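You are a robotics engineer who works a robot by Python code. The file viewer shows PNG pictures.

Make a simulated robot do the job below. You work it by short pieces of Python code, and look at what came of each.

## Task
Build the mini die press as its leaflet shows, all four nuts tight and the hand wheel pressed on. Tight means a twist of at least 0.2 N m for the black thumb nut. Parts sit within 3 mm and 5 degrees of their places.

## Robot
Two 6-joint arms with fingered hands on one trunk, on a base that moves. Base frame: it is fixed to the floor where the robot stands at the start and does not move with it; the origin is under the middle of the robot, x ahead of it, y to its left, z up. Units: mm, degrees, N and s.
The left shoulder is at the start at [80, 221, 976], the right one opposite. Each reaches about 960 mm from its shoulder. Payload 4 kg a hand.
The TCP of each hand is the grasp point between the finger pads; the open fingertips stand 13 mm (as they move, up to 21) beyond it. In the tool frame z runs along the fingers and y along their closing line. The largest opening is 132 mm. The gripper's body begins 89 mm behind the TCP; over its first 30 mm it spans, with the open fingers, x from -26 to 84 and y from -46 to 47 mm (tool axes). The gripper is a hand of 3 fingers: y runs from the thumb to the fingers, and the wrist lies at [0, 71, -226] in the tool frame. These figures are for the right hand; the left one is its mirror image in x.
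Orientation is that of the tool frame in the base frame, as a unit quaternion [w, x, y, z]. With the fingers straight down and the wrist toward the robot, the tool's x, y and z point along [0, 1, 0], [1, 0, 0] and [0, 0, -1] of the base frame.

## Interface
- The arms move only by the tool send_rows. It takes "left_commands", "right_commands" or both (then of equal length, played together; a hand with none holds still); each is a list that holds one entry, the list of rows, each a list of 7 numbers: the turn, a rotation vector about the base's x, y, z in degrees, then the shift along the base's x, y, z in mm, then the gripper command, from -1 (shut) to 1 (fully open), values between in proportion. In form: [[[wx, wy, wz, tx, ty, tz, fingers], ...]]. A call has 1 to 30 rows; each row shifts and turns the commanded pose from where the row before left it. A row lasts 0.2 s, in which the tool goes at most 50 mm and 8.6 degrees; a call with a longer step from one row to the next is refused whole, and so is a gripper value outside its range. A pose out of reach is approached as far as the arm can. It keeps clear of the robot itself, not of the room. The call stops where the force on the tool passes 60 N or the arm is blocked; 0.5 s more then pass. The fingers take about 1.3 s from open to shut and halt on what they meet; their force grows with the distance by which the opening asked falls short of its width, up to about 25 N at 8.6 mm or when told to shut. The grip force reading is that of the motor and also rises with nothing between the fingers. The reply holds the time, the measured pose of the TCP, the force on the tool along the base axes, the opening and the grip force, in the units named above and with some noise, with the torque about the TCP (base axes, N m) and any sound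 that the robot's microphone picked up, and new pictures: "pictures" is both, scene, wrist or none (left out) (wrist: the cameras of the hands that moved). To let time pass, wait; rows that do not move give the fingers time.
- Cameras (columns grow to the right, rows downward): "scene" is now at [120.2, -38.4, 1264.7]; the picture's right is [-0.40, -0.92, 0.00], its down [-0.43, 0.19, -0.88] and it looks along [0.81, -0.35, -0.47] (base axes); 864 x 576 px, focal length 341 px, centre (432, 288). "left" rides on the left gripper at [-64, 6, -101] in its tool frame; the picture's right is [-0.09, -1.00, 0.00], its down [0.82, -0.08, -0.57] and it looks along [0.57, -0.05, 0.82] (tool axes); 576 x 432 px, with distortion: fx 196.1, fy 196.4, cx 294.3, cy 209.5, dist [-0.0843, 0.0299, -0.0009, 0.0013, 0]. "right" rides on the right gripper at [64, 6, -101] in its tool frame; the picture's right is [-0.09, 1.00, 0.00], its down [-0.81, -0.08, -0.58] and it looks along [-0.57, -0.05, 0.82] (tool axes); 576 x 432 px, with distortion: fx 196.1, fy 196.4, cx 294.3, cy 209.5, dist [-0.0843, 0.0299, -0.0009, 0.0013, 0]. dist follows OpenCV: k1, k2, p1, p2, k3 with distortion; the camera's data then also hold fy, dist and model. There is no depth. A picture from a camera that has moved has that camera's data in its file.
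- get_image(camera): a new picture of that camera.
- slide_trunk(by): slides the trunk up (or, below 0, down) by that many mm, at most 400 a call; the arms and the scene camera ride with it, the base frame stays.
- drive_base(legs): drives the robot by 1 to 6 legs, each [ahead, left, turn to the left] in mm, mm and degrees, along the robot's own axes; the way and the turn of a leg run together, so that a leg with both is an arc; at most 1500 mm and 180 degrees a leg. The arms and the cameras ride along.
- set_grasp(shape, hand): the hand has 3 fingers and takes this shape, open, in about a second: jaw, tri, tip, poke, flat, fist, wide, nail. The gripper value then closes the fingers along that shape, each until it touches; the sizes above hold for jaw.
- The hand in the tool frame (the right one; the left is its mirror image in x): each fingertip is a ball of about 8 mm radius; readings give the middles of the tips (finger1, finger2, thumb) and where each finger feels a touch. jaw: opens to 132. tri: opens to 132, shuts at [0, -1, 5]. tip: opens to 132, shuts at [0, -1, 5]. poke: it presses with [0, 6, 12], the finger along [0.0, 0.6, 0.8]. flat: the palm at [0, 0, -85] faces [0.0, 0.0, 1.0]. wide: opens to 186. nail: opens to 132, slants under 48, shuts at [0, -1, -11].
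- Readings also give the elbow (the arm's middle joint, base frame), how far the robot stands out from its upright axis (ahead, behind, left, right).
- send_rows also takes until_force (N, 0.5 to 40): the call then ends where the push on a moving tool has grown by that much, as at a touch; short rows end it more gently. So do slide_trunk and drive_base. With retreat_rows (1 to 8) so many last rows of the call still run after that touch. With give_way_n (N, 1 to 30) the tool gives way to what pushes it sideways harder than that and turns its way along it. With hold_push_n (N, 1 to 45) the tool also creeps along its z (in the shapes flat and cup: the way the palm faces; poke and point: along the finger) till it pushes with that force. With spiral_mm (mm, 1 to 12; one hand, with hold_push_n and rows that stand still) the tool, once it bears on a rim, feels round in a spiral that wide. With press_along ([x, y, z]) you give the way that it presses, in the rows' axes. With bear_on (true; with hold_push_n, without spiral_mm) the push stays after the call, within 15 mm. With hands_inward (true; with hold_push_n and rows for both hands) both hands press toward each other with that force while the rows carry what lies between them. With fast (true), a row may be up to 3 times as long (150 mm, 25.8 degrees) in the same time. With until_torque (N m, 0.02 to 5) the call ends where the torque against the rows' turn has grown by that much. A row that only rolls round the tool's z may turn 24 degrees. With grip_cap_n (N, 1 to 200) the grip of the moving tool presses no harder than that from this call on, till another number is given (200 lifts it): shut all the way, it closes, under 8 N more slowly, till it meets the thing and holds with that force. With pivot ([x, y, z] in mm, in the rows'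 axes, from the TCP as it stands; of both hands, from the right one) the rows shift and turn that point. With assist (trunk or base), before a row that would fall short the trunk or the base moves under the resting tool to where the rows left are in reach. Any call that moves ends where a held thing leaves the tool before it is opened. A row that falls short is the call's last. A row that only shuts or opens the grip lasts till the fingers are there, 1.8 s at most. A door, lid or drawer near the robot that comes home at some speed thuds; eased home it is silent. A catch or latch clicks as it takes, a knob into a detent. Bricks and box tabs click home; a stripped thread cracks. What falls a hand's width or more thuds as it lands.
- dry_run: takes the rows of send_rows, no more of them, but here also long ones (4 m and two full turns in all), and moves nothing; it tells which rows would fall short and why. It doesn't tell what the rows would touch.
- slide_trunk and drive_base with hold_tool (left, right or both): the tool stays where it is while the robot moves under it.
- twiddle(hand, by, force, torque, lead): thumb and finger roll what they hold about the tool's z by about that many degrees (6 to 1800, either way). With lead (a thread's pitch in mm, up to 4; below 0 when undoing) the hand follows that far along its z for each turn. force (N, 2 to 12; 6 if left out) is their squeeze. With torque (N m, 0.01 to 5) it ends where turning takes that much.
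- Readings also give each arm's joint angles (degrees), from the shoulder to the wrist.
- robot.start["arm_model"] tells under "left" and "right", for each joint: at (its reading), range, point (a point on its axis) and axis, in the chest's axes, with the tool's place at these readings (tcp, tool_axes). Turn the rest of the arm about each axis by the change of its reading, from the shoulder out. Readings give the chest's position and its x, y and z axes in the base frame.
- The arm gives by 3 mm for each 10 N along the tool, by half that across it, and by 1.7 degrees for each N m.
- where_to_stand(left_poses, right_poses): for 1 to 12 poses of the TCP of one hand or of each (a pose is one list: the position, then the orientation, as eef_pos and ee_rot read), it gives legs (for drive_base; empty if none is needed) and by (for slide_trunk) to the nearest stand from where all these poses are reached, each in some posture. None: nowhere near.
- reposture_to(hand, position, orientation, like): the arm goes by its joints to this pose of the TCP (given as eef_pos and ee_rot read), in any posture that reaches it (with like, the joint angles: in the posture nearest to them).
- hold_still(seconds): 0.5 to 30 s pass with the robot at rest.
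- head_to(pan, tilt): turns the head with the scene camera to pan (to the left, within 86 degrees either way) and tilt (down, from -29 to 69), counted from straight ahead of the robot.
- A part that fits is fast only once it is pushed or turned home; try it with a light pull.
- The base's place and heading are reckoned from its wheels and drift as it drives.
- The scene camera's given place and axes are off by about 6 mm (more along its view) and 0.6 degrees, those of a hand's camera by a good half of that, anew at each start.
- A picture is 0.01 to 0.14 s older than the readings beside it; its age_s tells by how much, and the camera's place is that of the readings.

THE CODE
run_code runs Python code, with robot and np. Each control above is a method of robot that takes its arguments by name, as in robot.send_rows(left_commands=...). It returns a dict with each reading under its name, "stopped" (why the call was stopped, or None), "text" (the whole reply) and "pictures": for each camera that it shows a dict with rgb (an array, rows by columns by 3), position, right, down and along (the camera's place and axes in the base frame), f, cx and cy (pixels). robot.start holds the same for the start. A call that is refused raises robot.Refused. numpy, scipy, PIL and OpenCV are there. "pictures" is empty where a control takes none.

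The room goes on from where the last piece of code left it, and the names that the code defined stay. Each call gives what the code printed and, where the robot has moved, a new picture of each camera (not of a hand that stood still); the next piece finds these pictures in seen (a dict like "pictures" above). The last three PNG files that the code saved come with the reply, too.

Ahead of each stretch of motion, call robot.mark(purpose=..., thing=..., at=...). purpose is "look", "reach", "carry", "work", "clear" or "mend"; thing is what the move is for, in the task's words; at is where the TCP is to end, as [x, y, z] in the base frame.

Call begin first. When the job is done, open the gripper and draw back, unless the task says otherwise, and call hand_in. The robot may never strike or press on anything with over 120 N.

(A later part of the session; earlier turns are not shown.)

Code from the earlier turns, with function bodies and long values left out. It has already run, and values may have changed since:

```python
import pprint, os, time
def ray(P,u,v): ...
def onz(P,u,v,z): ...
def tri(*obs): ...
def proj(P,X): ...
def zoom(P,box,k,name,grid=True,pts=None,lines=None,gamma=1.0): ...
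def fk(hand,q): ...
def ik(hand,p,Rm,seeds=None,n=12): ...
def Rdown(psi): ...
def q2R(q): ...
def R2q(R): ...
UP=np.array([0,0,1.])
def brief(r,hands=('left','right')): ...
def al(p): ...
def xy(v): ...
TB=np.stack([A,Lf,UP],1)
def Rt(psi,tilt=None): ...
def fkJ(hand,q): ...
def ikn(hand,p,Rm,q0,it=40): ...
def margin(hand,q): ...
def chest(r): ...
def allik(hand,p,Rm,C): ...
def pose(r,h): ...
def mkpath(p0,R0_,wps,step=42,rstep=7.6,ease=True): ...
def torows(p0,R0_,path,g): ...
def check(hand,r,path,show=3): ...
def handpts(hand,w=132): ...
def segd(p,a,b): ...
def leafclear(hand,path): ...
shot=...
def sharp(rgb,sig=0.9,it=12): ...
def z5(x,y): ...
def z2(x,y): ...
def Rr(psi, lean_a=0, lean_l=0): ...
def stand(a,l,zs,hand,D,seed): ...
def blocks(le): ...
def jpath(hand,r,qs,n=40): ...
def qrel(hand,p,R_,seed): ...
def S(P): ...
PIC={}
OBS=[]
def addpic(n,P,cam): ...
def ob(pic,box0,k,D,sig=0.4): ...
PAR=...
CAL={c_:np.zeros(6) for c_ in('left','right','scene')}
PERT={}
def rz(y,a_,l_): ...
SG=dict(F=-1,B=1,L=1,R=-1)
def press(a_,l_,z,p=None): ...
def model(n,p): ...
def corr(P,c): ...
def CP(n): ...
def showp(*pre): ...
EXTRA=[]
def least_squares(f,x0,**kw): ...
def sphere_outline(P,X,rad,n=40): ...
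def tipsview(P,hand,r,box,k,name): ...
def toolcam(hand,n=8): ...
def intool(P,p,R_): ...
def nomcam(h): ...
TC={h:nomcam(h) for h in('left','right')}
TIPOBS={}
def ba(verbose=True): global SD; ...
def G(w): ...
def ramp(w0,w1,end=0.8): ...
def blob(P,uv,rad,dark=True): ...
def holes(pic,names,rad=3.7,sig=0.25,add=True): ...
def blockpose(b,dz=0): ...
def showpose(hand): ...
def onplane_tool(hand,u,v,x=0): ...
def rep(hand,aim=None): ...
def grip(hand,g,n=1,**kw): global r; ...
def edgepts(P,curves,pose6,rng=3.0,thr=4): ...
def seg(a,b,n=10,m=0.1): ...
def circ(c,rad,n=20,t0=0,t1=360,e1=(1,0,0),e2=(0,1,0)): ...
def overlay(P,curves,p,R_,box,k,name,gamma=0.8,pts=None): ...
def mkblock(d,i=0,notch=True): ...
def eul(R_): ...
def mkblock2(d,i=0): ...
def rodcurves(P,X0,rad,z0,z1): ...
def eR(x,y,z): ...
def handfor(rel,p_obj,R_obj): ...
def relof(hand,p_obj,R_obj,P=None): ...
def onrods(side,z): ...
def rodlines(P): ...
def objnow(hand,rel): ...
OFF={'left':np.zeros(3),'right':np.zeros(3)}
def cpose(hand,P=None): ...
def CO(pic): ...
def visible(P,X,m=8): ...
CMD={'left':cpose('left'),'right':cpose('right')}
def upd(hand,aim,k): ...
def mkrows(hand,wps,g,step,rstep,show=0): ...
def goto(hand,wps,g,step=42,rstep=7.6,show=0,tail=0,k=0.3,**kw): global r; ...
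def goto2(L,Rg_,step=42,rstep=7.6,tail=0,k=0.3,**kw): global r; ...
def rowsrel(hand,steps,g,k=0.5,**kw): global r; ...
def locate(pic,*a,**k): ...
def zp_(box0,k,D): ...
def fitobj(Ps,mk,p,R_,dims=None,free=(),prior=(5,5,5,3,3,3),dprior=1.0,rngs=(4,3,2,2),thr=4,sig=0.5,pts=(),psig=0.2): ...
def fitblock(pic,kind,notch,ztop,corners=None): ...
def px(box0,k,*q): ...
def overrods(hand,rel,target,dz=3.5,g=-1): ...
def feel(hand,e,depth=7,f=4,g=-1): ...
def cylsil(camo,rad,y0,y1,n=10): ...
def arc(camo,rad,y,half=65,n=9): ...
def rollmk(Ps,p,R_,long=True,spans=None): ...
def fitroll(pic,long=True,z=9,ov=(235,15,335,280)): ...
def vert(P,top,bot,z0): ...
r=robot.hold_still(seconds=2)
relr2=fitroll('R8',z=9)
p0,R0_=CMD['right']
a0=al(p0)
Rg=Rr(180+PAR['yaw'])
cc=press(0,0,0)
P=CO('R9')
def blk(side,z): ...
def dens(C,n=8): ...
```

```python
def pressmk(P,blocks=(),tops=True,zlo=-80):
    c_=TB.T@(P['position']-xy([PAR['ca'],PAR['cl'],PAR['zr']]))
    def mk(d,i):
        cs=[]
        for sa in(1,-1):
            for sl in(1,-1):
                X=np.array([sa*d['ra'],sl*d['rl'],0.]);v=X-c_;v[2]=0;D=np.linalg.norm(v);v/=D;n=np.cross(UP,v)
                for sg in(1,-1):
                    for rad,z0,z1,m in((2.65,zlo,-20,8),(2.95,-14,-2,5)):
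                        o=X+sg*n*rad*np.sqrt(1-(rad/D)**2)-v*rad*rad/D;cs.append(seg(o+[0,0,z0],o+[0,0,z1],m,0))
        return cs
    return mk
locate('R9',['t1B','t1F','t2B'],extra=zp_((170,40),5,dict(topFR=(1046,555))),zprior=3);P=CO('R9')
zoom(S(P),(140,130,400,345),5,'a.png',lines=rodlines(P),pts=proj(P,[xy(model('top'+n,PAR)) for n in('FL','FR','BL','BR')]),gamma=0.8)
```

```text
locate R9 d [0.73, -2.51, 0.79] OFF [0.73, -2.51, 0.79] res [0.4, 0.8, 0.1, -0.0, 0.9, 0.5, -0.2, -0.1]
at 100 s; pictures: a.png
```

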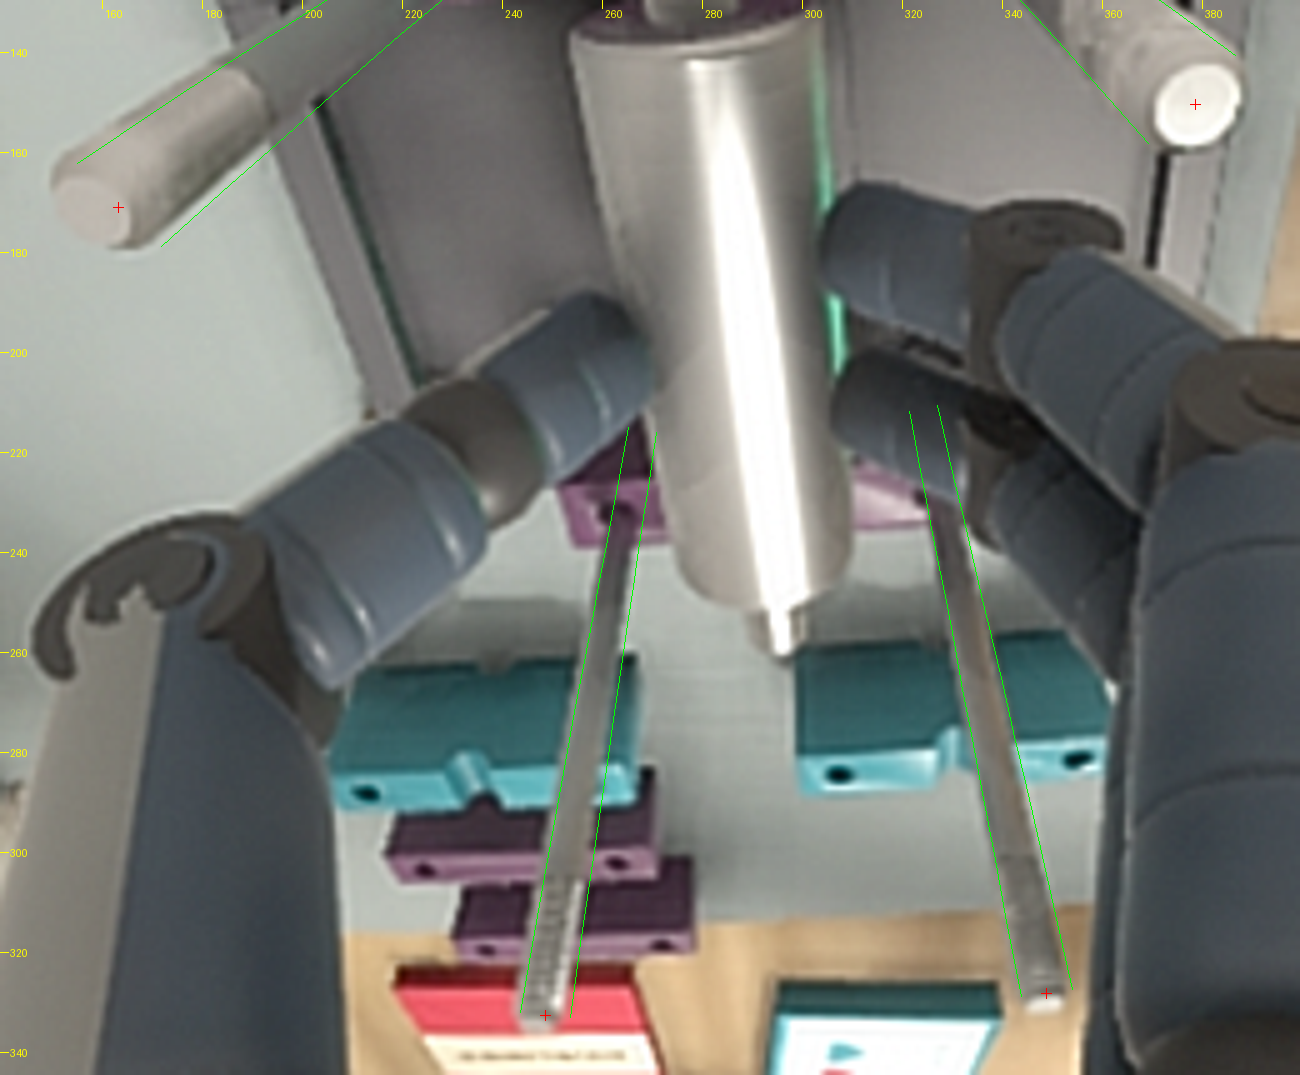

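```python
src_ba_sig=1.2
def ba(verbose=False):
    for pic,n,u,v,sg in OBS:
        try: model(n,PAR)
        except KeyError:
            o=[(CP(q),uu,vv) for q,m,uu,vv,_ in OBS if m==n]
            X=al(tri(*o)[0]) if len(o)>1 else al(onz(*o[0],840))
            PAR[n+'_a'],PAR[n+'_l']=X[:2]
            if not(n[:3]=='mat' or n in('n1','n2','n3','n4')):PAR[n+'_z']=X[2]
    ks=list(PAR);cams=list(CAL);pics=[k for k in PIC if any(o[0]==k for o in OBS)]
    x0=np.r_[[PAR[k] for k in ks],np.concatenate([CAL[c_] for c_ in cams]),np.concatenate([PERT.get(k,np.zeros(6)) for k in pics])]
    byp={k:[o for o in OBS if o[0]==k] for k in pics};names=sorted({o[1] for o in OBS})
    uv={k:np.array([o[2:4] for o in byp[k]]) for k in pics};sg={k:np.array([o[4] for o in byp[k]])[:,None] for k in pics}
    n0=len(ks);n1=n0+18
    def res(x):
        p=dict(zip(ks,x[:n0]));cal=dict(zip(cams,x[n0:n1].reshape(3,6)));pe=x[n1:].reshape(-1,6);out=[]
        X={n:xy(model(n,p)) for n in names}
        for k,e in zip(pics,pe):
            P,c_=PIC[k];out.append(((proj(corr(P,cal[c_]+e),[X[o[1]] for o in byp[k]])-uv[k])/sg[k]).ravel())
        for c_ in cams: out.append(cal[c_]/(np.array([4,4,8,.45,.45,.45]) if c_=='scene' else np.array([2,2,3,.28,.28,.28])))
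        for h,(nom,u_) in TIPOBS.items(): out.append(((proj(corr(TC[h],cal[h]),nom)-u_)/1.3).ravel())
        out.append((pe/np.array([1.1,1.1,1.1,.1,.1,.1])).ravel())
        out.append((x[:n0]-x0[:n0])/200)
        out.append(np.array([(f(p)-v)/s_ for f,v,s_ in EXTRA]))
        return np.concatenate(out)
    sol=least_squares(res,x0,loss='soft_l1');x=sol.x
    PAR.update(zip(ks,map(float,x[:n0])));CAL.update(zip(cams,x[n0:n1].reshape(3,6)));PERT.update(zip(pics,x[n1:].reshape(-1,6)))
    global SD
    sd=np.sqrt(np.diag(np.linalg.inv(sol.jac.T@sol.jac)));SD=dict(zip(ks,sd))
    for k in pics:
        e=proj(CP(k),[xy(model(o[1],PAR)) for o in byp[k]])-uv[k]
        if verbose: print(k,'rms %.2f'%np.sqrt((e**2).mean()),'off',al(CP(k)['position']-corr(PIC[k][0],CAL[PIC[k][1]])['position']),np.round(PERT[k][3:],2).tolist(),[(o[1],list(map(float,ee.round(1)))) for o,ee in zip(byp[k],e) if np.abs(ee).max()>2.5*o[4]])
    print({c_:[round(float(t),2) for t in CAL[c_]] for c_ in cams})
def setoff(pic):
    hand=PIC[pic][1];o=OFF[hand].copy();OFF[hand]=CP(pic)['position']-corr(PIC[pic][0],CAL[hand])['position'];CMD[hand]=(CMD[hand][0]+OFF[hand]-o,CMD[hand][1]);print('OFF',hand,al(OFF[hand]))
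PERT['R9']=np.zeros(6)
ob('R9',(140,130),5,dict(topBR=(93,211),topBL=(538,1022),topFL=(1045,1001),t2B=(366,792),t1B=(838,774),t1F=(1078,759),p4B=(425,869),p4F=(617,863),p3B=(486,949),p3F=(662,944)),0.35)
ob('R9',(170,40),5,dict(topFR=(1046,555)),0.35);ob('R9',(170,40),5,dict(baseFR=(1137,156),baseBR=(14,283),pkFoR=(1052,356)),0.7)
ob('L11',(240,40),6,dict(topBL=(760,253),topFL=(624,785),pkFiL=(599,518),pkFoL=(549,771),pkFoR=(887,810),pkBiL=(643,317),baseFR=(977,854)),0.5)
holes('L11',['t1B','t1F','t2F','p4F','n1','n3'],sig=0.35)
ba(True);showp('c','z','r','yaw','h','pi','po','pw');setoff('R9');P=CO('R9')
relr=fitroll('R9',z=10)
zoom(S(P),(170,40,400,300),5,'a.png',lines=[proj(P,dens(C)) for s_ in'LR' for C in blk(s_,869.5)],gamma=0.7)
```

```text
t1B pred [247.6 107.1] d 0.47 0.81 r_mm 3.43
t1F pred [248.6 158.1] d 0.44 0.64 r_mm 3.34
t2F pred [247.8  33.7] d 0.40 0.81 r_mm 3.55
p4F pred [195.1  24.7] d 0.68 0.72 r_mm 3.61
n1 pred [512.4 133.9] d 0.19 0.37 r_mm 3.34
n3 pred [488.1 178.2] d 0.20 0.50 r_mm 3.17
L2 rms 0.30 off [-0.9 -0.4 -0.1] [-0.02, -0.04, 0.01] []
L3 rms 0.34 off [-0.1 -0.8 -0.4] [0.04, 0.02, -0.04] []
R2 rms 0.24 off [-0.5  0.   0.8] [0.03, 0.01, 0.03] []
R3 rms 0.23 off [-0.4  0.6 -0.7] [0.01, -0.01, 0.01] []
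P8 rms 0.32 off [ 0.3 -0.2  0. ] [0.01, 0.01, -0.0] []
L4 rms 0.49 off [ 0.5  0.3 -0.9] [-0.08, 0.01, -0.01] [('p1B', [-0.0, -0.6])]
L5 rms 0.11 off [0.4 0.9 0.3] [0.02, 0.05, -0.05] []
L6 rms 0.39 off [ 0.6 -0.1  0.5] [-0.02, -0.06, 0.03] [('p4F', [0.6, 1.0]), ('p3F', [-0.6, -1.1])]
L7 rms 0.23 off [-0.1  0.4  0.6] [0.0, 0.0, -0.02] []
L11 rms 0.28 off [0.2 0.6 0.2] [0.06, 0.01, 0.03] []
R9 rms 0.15 off [-0.  -1.4 -0.3] [-0.08, 0.02, -0.01] []
{'left': [-1.27, -1.49, -0.92, 0.09, 0.02, -0.19], 'right': [3.71, -1.67, -1.03, -0.4, 0.2, 0.24], 'scene': [0.14, -4.3, 12.0, 0.32, 0.12, -0.02]}
ca=524.0(0.6) cl=-551.1(0.6) yaw=-0.2(0.1) zb=843.6(0.9) hl=78.1(0.3) hw=62.1(0.2) pi=17.6(0.2) po=69.8(0.2) pw=38.0(0.2) ra=27.9(0.1) rl=48.8(0.1) zr=953.0(0.8) zp=855.7(0.9) zt=863.5(0.9) zm=828.7(1.4) zpl=836.7(1.5) zn=843.7(1.1)
OFF right [-0.  -1.4 -0.3]
fit n=57 med 0.20px dx [0.72, 0.04, -0.3, 0.84, 0.0, -0.06] sd [0.09, 0.07, 0.18, 0.2, 0.01, 0.09] {} []
roller [ 526.  -551.2  887.3] [0.77, -0.06, -0.23] in tool [-0.  -0.7 10.3]
at 100 s; pictures: a.png
```

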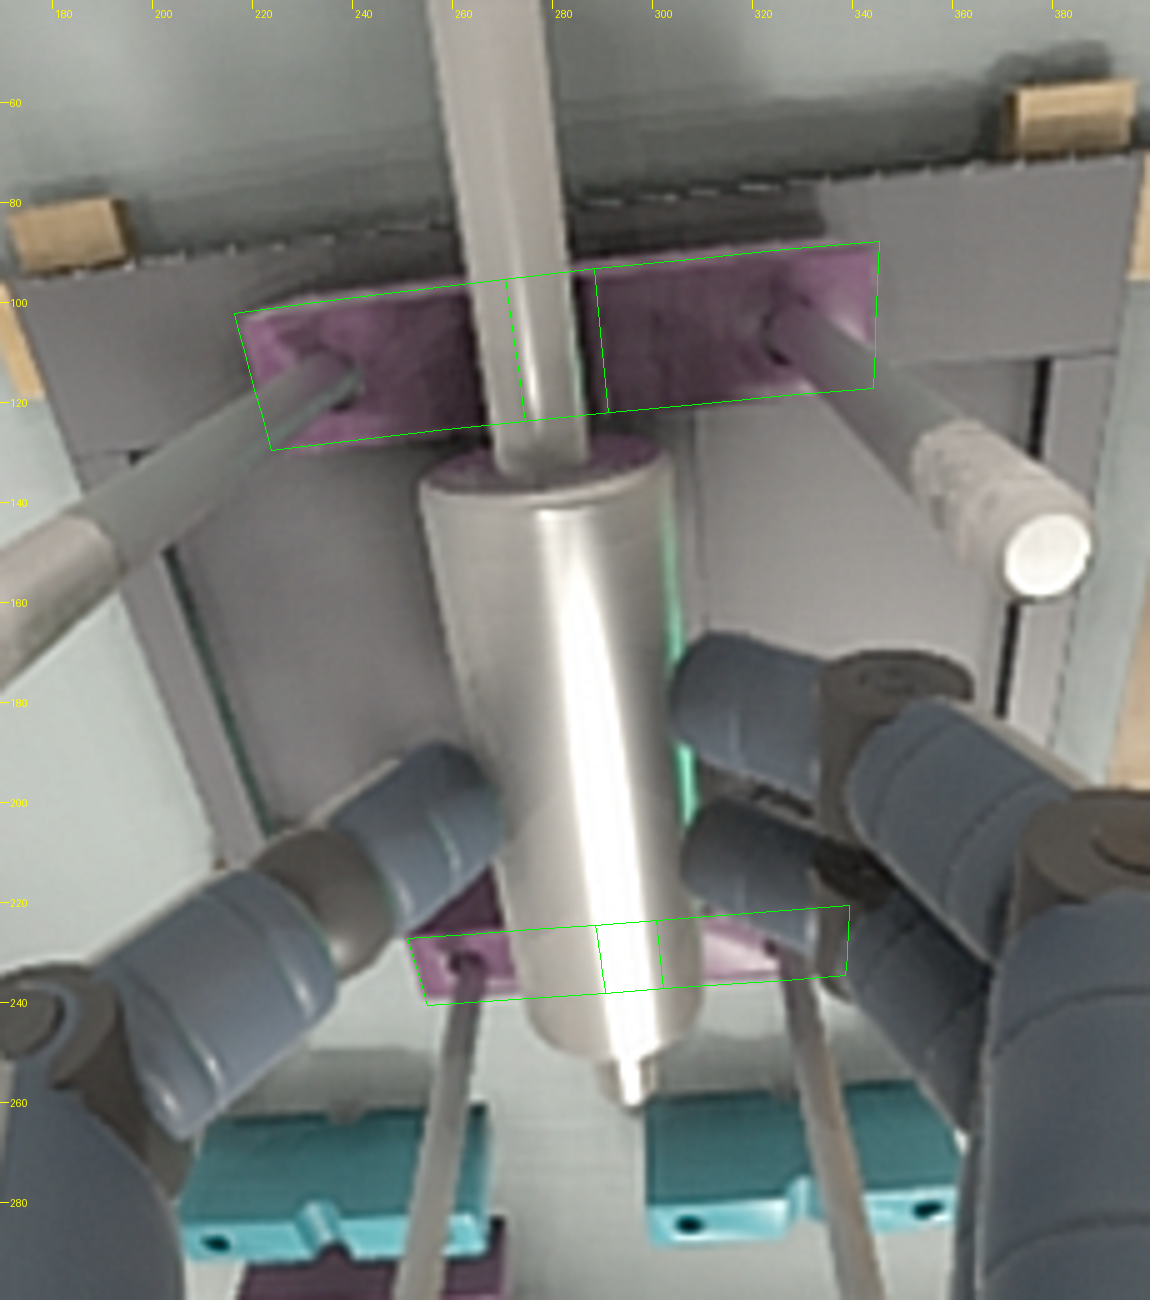

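```python
CMD['right']=cpose('right')
rowsrel('right',[(-0.7,0,0,-1.6,-0.2,-1)]+[(0,0,-3)]*5+[(0,0,-1.5)]*4,-1,until_force=4)
pb,_=objnow('right',relr);print(r['right_fingertips'])
addpic('R10',shot('right',4),'right');relr=fitroll('R10',z=10)
```

```text
t 101.9 right stopped:None F [-0.9 -0.3 -1.1] T [-0.03, 0.04, -0.01] w 22.9 g 25.2 at [524.25, -552.47, 878.39] err [0.63, -1.08, 2.8] rot [0.07, -0.0, -0.04]
  > right_touch: [[11.8, 12.6, 5.3], [-12.5, 13.7, 5.6], [-0.5, -12.6, 5.2]]
  obj [524.98, -552.56, 868.1] [0.14, -0.06, -0.27]
[[12.1, 17.8, 4.9], [-12.0, 17.7, 4.8], [0.2, -19.7, 3.2]]
fit n=56 med 0.21px dx [0.85, 0.02, -0.07, 0.67, 0.0, -0.11] sd [0.1, 0.07, 0.18, 0.2, 0.01, 0.1] {} []
roller [ 525.1 -552.6  868.3] [-0.03, -0.06, -0.31] in tool [-0.  -0.8 10.1]
at 102 s; pictures: scene, right, a.png
```

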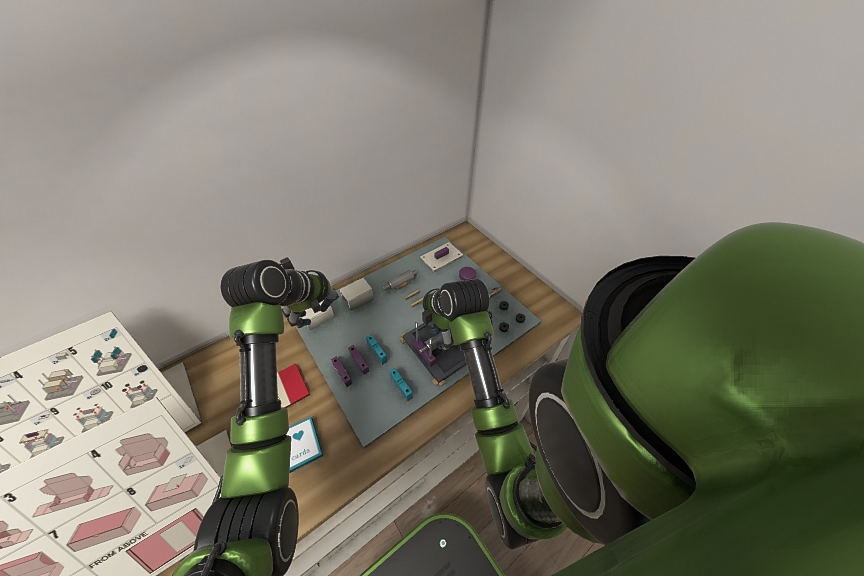

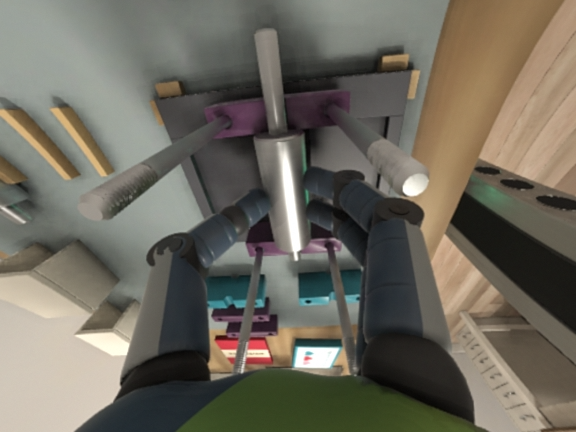

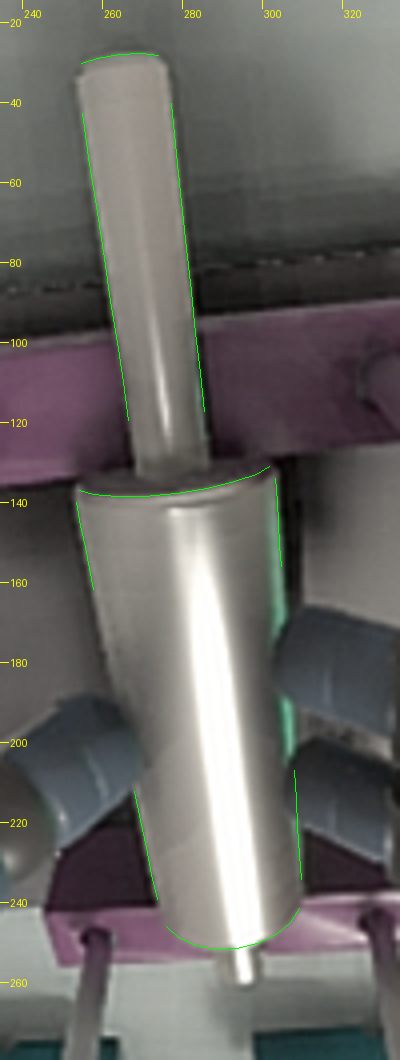

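```python
robot.mark(purpose="clear", thing="long roller", at=list(xy([524,-551,975])))
grip('right',G(38),1)
addpic('R11',shot('right',3),'right')
zoom(S(CO('L12')),(260,25,480,145),7,'a.png',gamma=1.6)
zoom(S(CO('R11')),(0,215,160,365),7,'b.png',gamma=1.0)
zoom(S(CO('R11')),(180,70,390,280),5,'c.png',gamma=0.7)
```

```text
t 103.1 right stopped:None F [ 0.3 -0.6  0.7] T [-0.02, -0.0, -0.02] w 37.7 g 0.0 at [523.75, -551.96, 876.68]
  tips [[12.2, 27.1, 5.1], [-12.4, 27.9, 4.8], [0.2, -27.9, 4.5]]
at 103 s; pictures: scene, right, a.png, b.png, c.png
```

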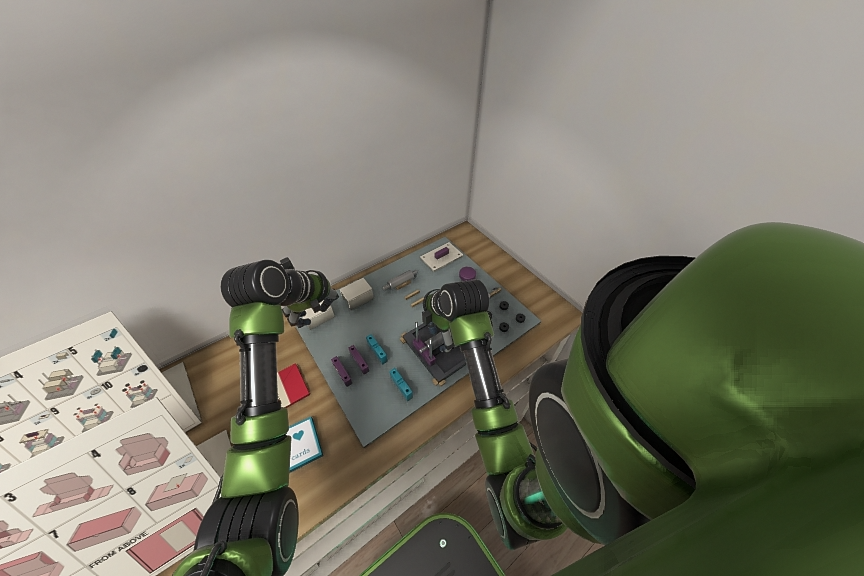

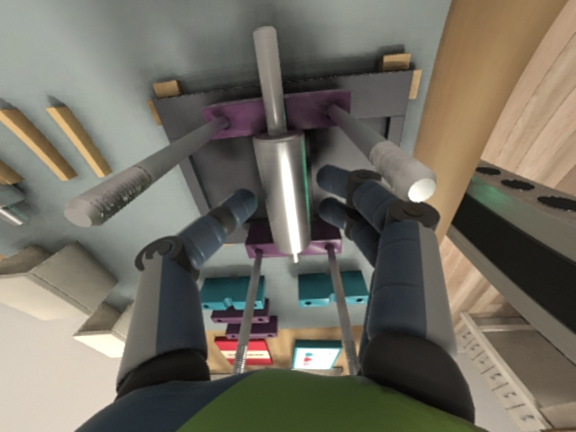

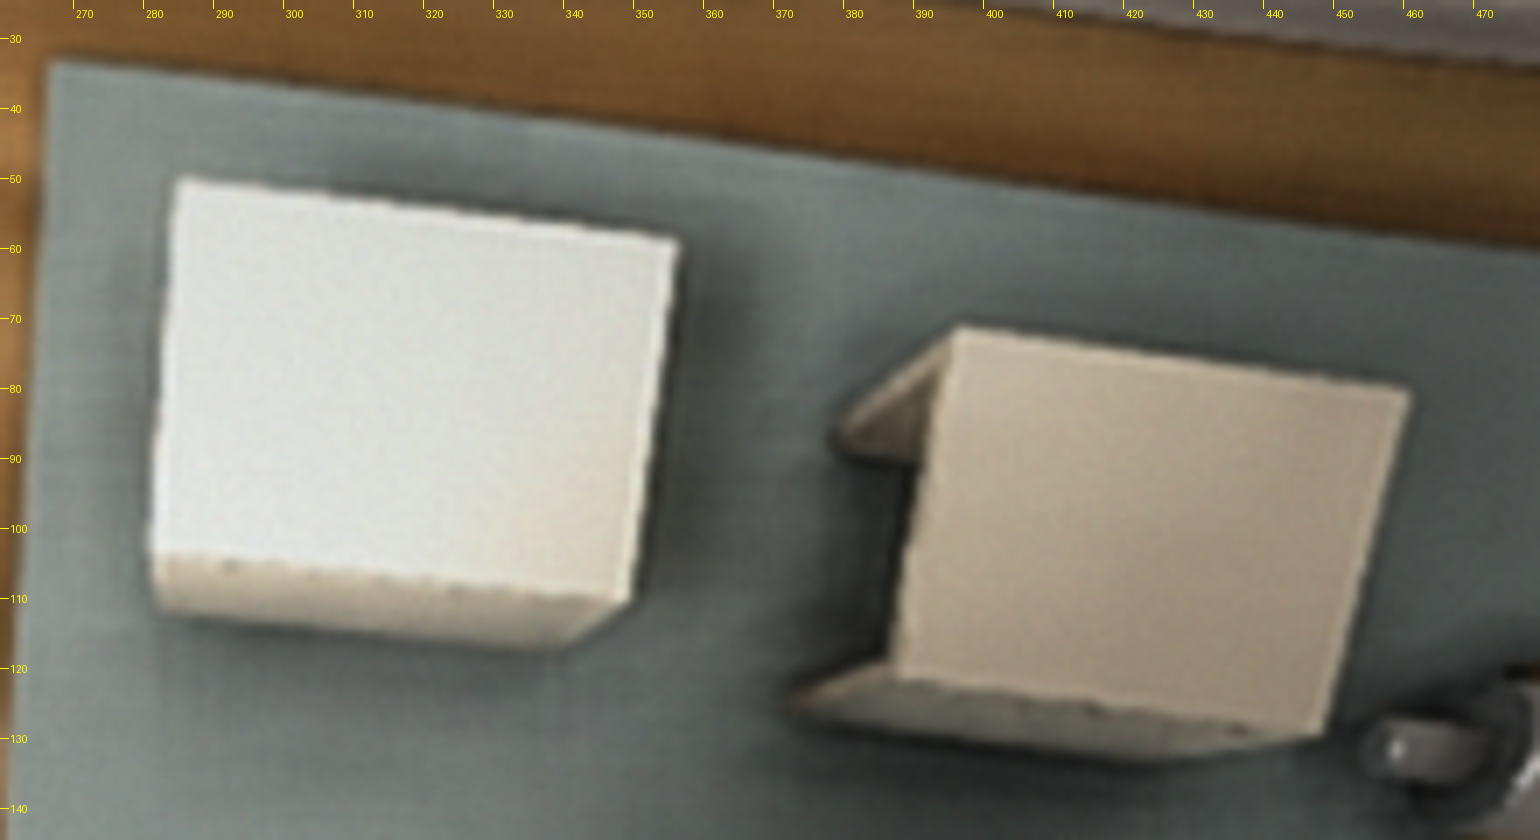

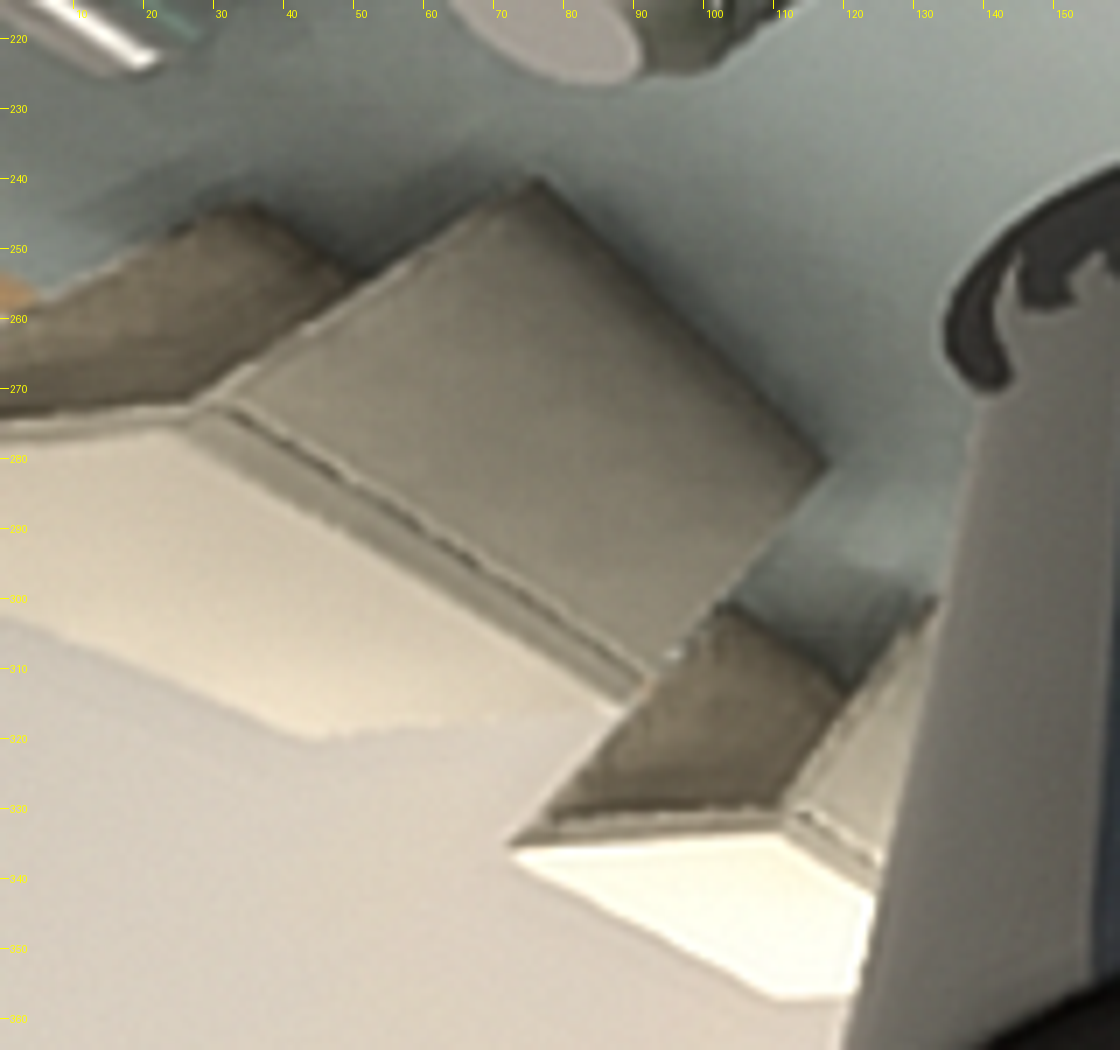

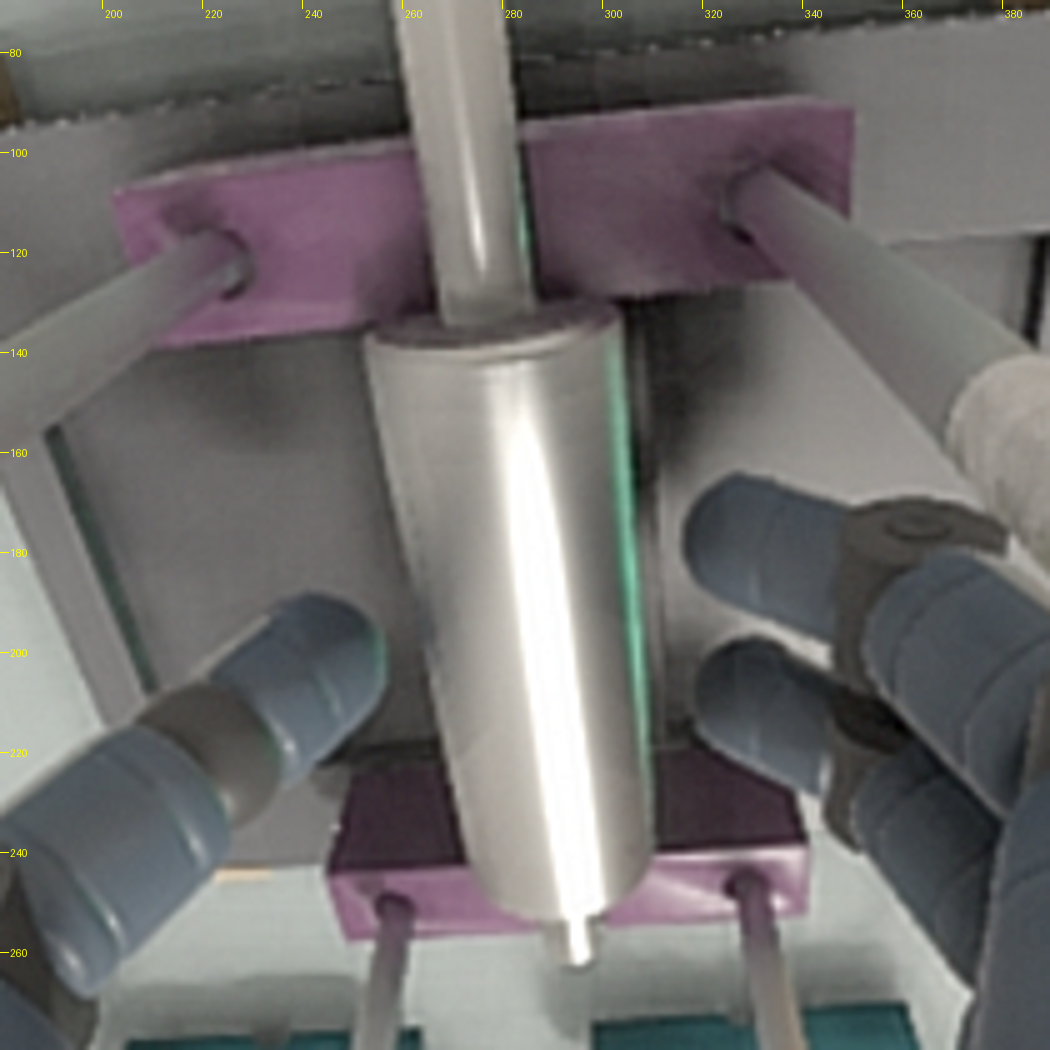

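```python
_model=model
def model(n,p):
    if n[:2] in('tb','tf'):
        b='T'+n[2];return np.r_[np.array([p[b+'a'],p[b+'l']])+rz(p[b+'y'],SG[n[3]]*p['Tha'],SG[n[4]]*p['Thl']),p['Tz'] if n[1]=='b' else p['zm']]
    return _model(n,p)
for k in [k for k in PAR if k.startswith('tb')]: del PAR[k]
PAR.update(T1a=798,T1l=-337,T1y=0,T2a=791,T2l=-458,T2y=0,Tha=25.5,Thl=37.3,Tz=875)
ob('L12',(260,25),7,dict(tb1BL=(177,177),tb1BR=(680,238),tb1FR=(632,598),tb1FL=(149,553),tf1FL=(160,611),tf1FR=(562,650),tb2BL=(956,326),tb2BR=(1411,388),tb2FR=(1323,735),tb2FL=(892,675),tf2FL=(785,710),tf2BL=(832,432)),0.4)
ob('R11',(0,215),7,dict(tf2FR=(537,175),tf2FL=(829,464),tb2FR=(190,429),tb2FL=(624,709),tb2BL=(313,742),tb1BR=(507,848),tb1FR=(783,834),tb1BL=(776,999)),0.6)
PERT['L12']=np.zeros(6);PERT['R11']=np.zeros(6)
holes('L12',['p3F','p3B','p4F','p4B','t1B','t1F','t2F'],sig=0.35)
holes('R11',['t1B','t1F','t2B'],sig=0.5)
ba(True);showp('T','z','pi','po','pw','c')
P=CP('L12');print('wall',[al(onz(P,u,v,826)) for u,v in((410,27),(470,33.5))],'mat back',al(onz(P,267,33,828.7)))
P=CP('R9');print('pocket depth',vert(P,*px((170,40),5,(1052,400),(1037,402)),838))
```

```text
p3F pred [281.7 258.6] d -0.51 -0.26 r_mm 3.26
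p3B pred [284.7 221.4] d -0.35 0.02 r_mm 3.36
p4F pred [316.1 257.9] d -0.43 -0.22 r_mm 3.15
p4B pred [321.2 220.9] d -0.39 0.11 r_mm 3.30
t1B pred [343.8 299.8] d -0.41 0.06 r_mm 3.11
t1F pred [337.8 328.2] d -0.25 0.14 r_mm 3.14
t2F pred [351.8 264.9] d -0.47 -0.12 r_mm 3.26
t1B pred [307.4 301.8] d 0.17 -2.10 r_mm 3.55
t1F pred [358.5 298.7] d 0.51 -0.91 r_mm 3.42
t2B pred [205.7 305. ] d -0.15 -2.71 r_mm 3.28
L2 rms 0.30 off [-0.8 -0.3  0.1] [-0.01, -0.04, 0.02] []
L3 rms 0.34 off [-0.1 -0.6 -0.4] [0.05, 0.03, -0.04] []
R2 rms 0.37 off [-0.4 -0.1  0.9] [-0.02, -0.01, -0.01] []
R3 rms 0.27 off [-0.3  0.4 -0.8] [-0.0, -0.02, -0.02] []
P8 rms 0.30 off [ 0.2 -0.2  0. ] [0.02, 0.01, -0.0] []
L4 rms 0.54 off [ 0.5  0.4 -1. ] [-0.1, 0.0, -0.02] [('p1B', [0.0, -0.6])]
L5 rms 0.12 off [0.4 1.1 0.2] [0.03, 0.05, -0.05] []
L6 rms 0.39 off [ 0.6 -0.1  0.5] [-0.02, -0.04, 0.04] [('p4F', [0.6, 1.0]), ('p3F', [-0.6, -1.1])]
L7 rms 0.23 off [-0.1  0.3  0.6] [0.01, 0.02, -0.01] []
L11 rms 0.28 off [0.2 0.6 0.2] [0.06, 0.01, 0.03] []
L12 rms 0.30 off [-0.2 -0.6 -0.4] [-0.01, -0.03, -0.02] []
R9 rms 0.17 off [-0.4 -1.5 -0.8] [-0.11, -0.02, -0.04] []
R11 rms 0.94 off [0.2 0.5 0.7] [0.08, 0.09, 0.13] [('tb2FR', [-2.1, 0.0]), ('t2B', [0.4, 2.1])]
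{'left': [-1.24, -1.54, -0.73, 0.07, 0.01, -0.19], 'right': [3.46, -1.46, -1.21, -0.33, 0.27, 0.3], 'scene': [0.53, -3.44, 11.55, 0.37, 0.1, -0.02]}
ca=523.9(0.6) cl=-551.1(0.6) zb=843.3(0.9) pi=17.7(0.2) po=69.9(0.2) pw=38.0(0.2) zr=952.7(0.7) zp=855.2(0.8) zt=863.1(0.8) zm=830.7(1.0) zpl=836.5(1.4) zn=843.3(1.0) T1a=798.7(0.9) T1l=-338.2(0.9) T1y=-0.0(0.3) T2a=791.9(0.8) T2l=-458.2(0.8) T2y=-0.5(0.3) Tha=25.5(0.2) Thl=37.6(0.2) Tz=875.0(0.9)
wall [array([ 888.5, -451.2,  826. ]), array([ 888.7, -529. ,  826. ])] mat back [ 861.9 -275.4  828.7]
pocket depth (array([ 453. , -581.5,  838. ]), np.float64(4.340702581864392))
at 103 s; pictures: none, as the robot has not moved
```

```python
CMD['right']=cpose('right');p0,R0_=CMD['right'];a0=al(p0)
Rg=Rr(-172,0,4);pg=xy([PAR['T2a'],PAR['T2l']-4,873.2])
wps=[(xy([a0[0],a0[1],935]),R0_),(xy([a0[0]+6,a0[1],980]),R0_),(xy([640,-520,985]),Rr(-176,0,1)),(xy([780,-466,945]),Rg),(pg+[0,0,32],Rg)]
q=check('right',r,mkpath(p0,R0_,wps+[(pg,Rg)]),3)
```

```text
0 tcp [ 524. -552.  897.] q [ 21.  -3. 123.  13. -82. 162.] elb [ 160. -436.  982.] wr [ 453. -550. 1123.] e0
3 tcp [ 568. -542.  984.] q [ 17.  11. 124.  12. -96. 166.] elb [ 241. -461.  997.] wr [ 499. -543. 1210.] e0
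6 tcp [ 685. -504.  981.] q [  9.  25. 102.   9. -90. 168.] elb [ 329. -460. 1034.] wr [ 621. -510. 1209.] e0
9 tcp [ 786. -464.  934.] q [  4.  37.  72.   8. -75. 168.] elb [ 398. -448. 1084.] wr [ 732. -474. 1164.] e0
11 tcp [ 792. -462.  873.] q [  4.  37.  63.   8. -65. 167.] elb [ 395. -447. 1081.] wr [ 738. -472. 1103.] e0
rows 12 min margin 3 max joint step 11
at 103 s; pictures: none, as the robot has not moved
```

```python
robot.mark(purpose="reach", thing="feed table for the rear pocket", at=list(pg))
goto('right',wps,lambda t:G(38+28*np.clip((t-0.25)/0.4,0,1)),step=38,tail=1)
addpic('R12',shot('right',4),'right');P=CO('R12')
def tabcurves(d,i=0,bottom=False):
    a_,l_,H=d['ha'],d['hl'],d['H']
    cs=[seg((a_,-l_,0),(-a_,-l_,0),12),seg((a_,l_,0),(-a_,l_,0),10),seg((a_,-l_,0),(a_,l_,0),12),seg((-a_,-l_,0),(-a_,l_,0),12)]
    return cs
TD=dict(ha=25.4,hl=37.5,H=45)
def tabwire(d):
    a_,l_,H=d['ha'],d['hl'],d['H'];o=[]
    for z in(0,-H): o.append(dens(np.array([(a_,l_,z),(a_,-l_,z),(-a_,-l_,z),(-a_,l_,z),(a_,l_,z)])))
    for sa in(1,-1):
        for sl in(1,-1): o.append(seg((sa*a_,sl*l_,0),(sa*a_,sl*l_,-H),4,0))
    return o
overlay(P,tabwire(TD),xy([PAR['T2a'],PAR['T2l'],PAR['Tz']]),eR(0,0,PAR['T2y']),(200,80,400,280),6,'a.png',gamma=1.2)
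```

```text
rows 13 min margin 3 max joint step 9
t 106.6 right stopped:None F [ 0.3  0.3 -0.1] T [0.02, 0.02, 0.0] w 65.4 g 0.0 at [792.21, -461.81, 904.89] err [0.35, 0.36, -0.31] rot [0.1, -0.11, -0.03]
at 107 s; pictures: scene, right, a.png
```

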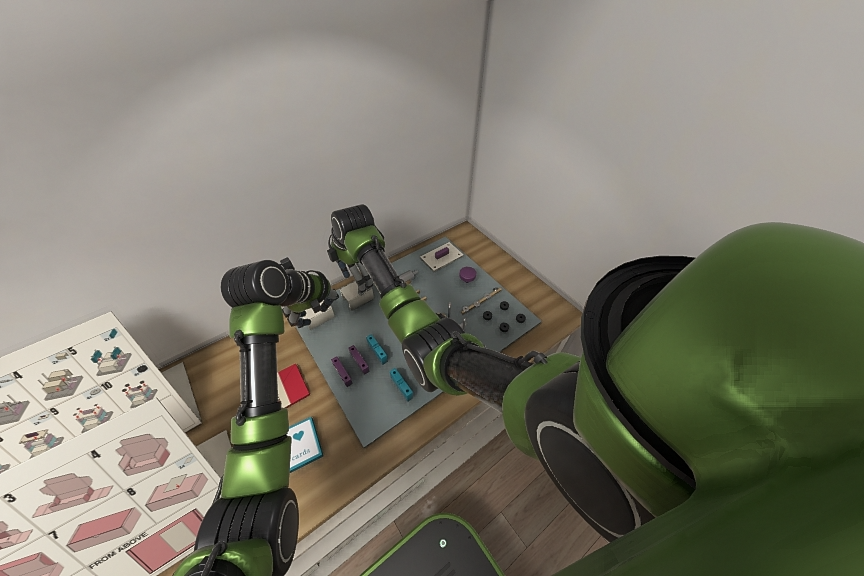

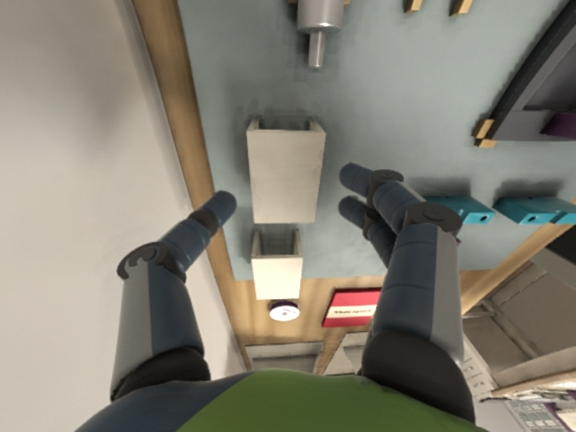

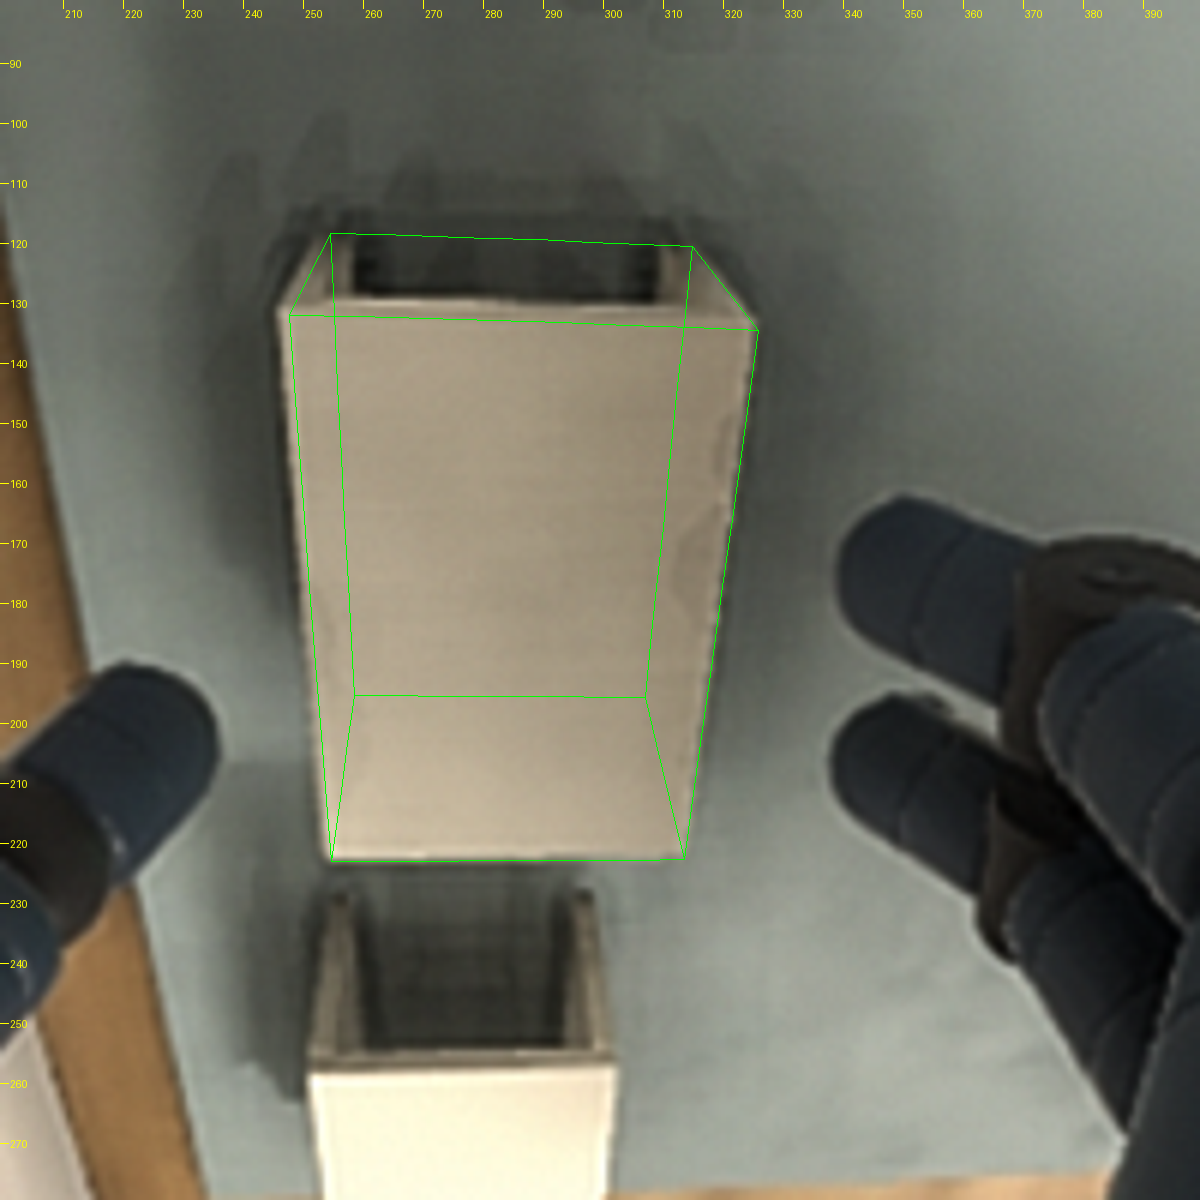

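```python
def tabc2(d,i=0):
    a_,l_,H=d['ha'],d['hl'],d['H']
    return [seg((a_,l_,0),(-a_,l_,0),10),seg((a_,-l_,0),(a_,l_,0),14),seg((-a_,-l_,0),(-a_,l_,0),14),seg((a_,-l_,-4),(-a_,-l_,-4),12)]
pt,Rt_,d,M=fitobj([P],tabc2,xy([PAR['T2a'],PAR['T2l'],PAR['Tz']]),eR(0,0,PAR['T2y']),TD,free=('ha','hl'),prior=(3,3,3,.1,.1,2),dprior=0.15)
print(al(pt),eul(Rt_))
pg=pt+xy([0,-4,-2.0]);print(al(pg))
goto('right',[(pg+[0,0,5],Rg),(pg,Rg)],G(63),step=13,tail=1,k=0.6)
grip('right',-1,2,grip_cap_n=12)
addpic('R13',shot('right',4),'right')
```

```text
fit n=50 med 0.12px dx [0.65, -1.54, 1.6, -0.01, 0.0, 0.27] sd [0.08, 0.27, 0.52, 0.1, 0.1, 0.2] {'ha': 25.46, 'hl': 37.48} []
[ 792.5 -459.7  876.6] [-0.01, 0.0, -0.19]
[ 792.5 -463.7  874.6]
t 107.8 right stopped:None F [0.1 0.2 0.1] T [-0.01, 0.01, -0.01] w 62.7 g 0.0 at [791.82, -464.35, 874.86] err [-0.68, -0.63, 0.3] rot [-0.03, -0.06, -0.05]
t 109.2 right stopped:None F [-0.3 -0.1  0.1] T [-0.02, 0.04, 0.01] w 48.0 g 12.6 at [791.86, -464.26, 874.46]
  > right_touch: [[12.3, 28.0, 4.0], [-10.9, 24.7, 5.0], [-1.4, -26.4, 4.5]]
  tips [[12.0, 33.2, 4.2], [-12.1, 30.7, 4.6], [-0.6, -33.1, 4.2]]
at 109 s; pictures: scene, right
```

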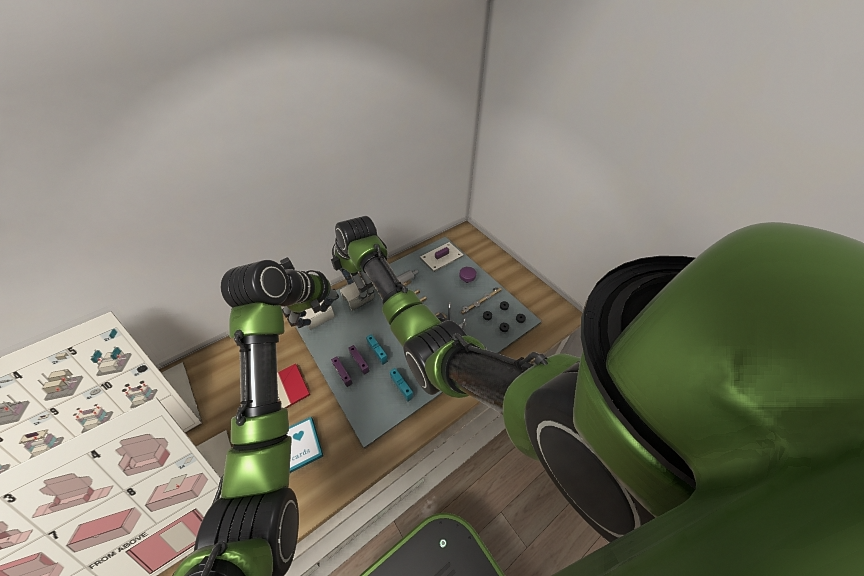

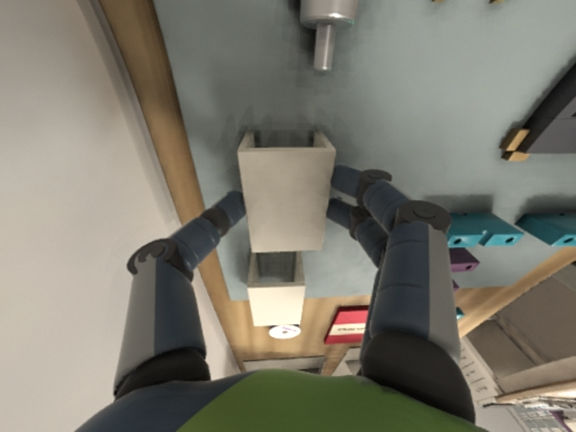

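```python
def fittab(pic,rel0,mk=tabc2,pts=(),prior=(3,3,3,2,2,2),box=(200,90,380,280)):
    hand=PIC[pic][1];P=CO(pic);ph,Rh=cpose(hand,PIC[pic][0])
    pt,Rt_,d,M=fitobj([P],mk,ph+Rh@rel0[0],Rh@rel0[1],TD,prior=prior,pts=pts,rngs=(3,2,2))
    overlay(P,tabwire(TD),pt,Rt_,box,6,'a.png',gamma=0.9);rel=(Rh.T@(pt-ph),Rh.T@Rt_);print('table',al(pt),eul(Rt_),'in tool',rel[0]);return rel
relt=relof('right',pt,Rt_);relt=fittab('R13',relt,prior=(3,3,1,.5,1,3));os.remove('a.png')
ZF=837.5
def tabpose(side,tilt,dfoot,z):
    R_=eR(0,side*tilt,PAR['yaw']);F=xy(press(side*(PAR['po']-dfoot),0,z));return F-R_@np.array([side*TD['ha'],0,-TD['H']]),R_
hv=handfor(relt,*tabpose(1,7,1.5,853));print(al(hv[0]))
p0,R0_=CMD['right'];a0=al(p0)
robot.mark(purpose="carry", thing="feed table into the rear pocket", at=list(handfor(relt,*tabpose(1,7,1,ZF))[0]))
ah=al(hv[0])
goto('right',[(xy([a0[0]-4,a0[1]-2,912]),R0_),(xy([720,-510,930]),R0_),(xy([625,ah[1],925]),hv[1]),(hv[0]+xy([4,0,8]),hv[1]),hv],-1,step=32,tail=1,k=0.5)
addpic('R14',shot('right',6),'right');P=CO('R14')
def pocket(side,z): return dens(np.array([xy(press(side*a_,l_*PAR['pw'],z)) for a_,l_ in((PAR['po'],1),(PAR['po'],-1),(PAR['pi'],-1),(PAR['pi'],1),(PAR['po'],1))]))
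zoom(S(P),(190,60,480,300),5,'b.png',lines=[proj(P,pocket(1,PAR['zb']))]+rodlines(P),gamma=0.7)
```

```text
fit n=50 med 0.14px dx [-0.42, -0.7, -0.04, -0.06, -0.05, 1.74] sd [0.09, 0.13, 0.24, 0.26, 0.58, 0.21] {} []
table [ 792.1 -460.4  876.5] [-0.07, -0.05, 1.55] in tool [-3.8 -0.6 -2.1]
[ 572.  -555.1  898.8]
rows 11 min margin 5 max joint step 7
t 112.0 right stopped:None F [-0.1  0.1 -0.5] T [-0.01, 0.0, -0.01] w 47.6 g 12.0 at [573.44, -555.65, 898.06] err [1.46, -0.5, -0.7] rot [-0.15, -0.11, -0.19]
  > right_touch: [[12.0, 28.1, 5.0], [-11.3, 25.1, 5.4], [-1.5, -25.7, 4.1]]
at 112 s; pictures: scene, right, b.png
```

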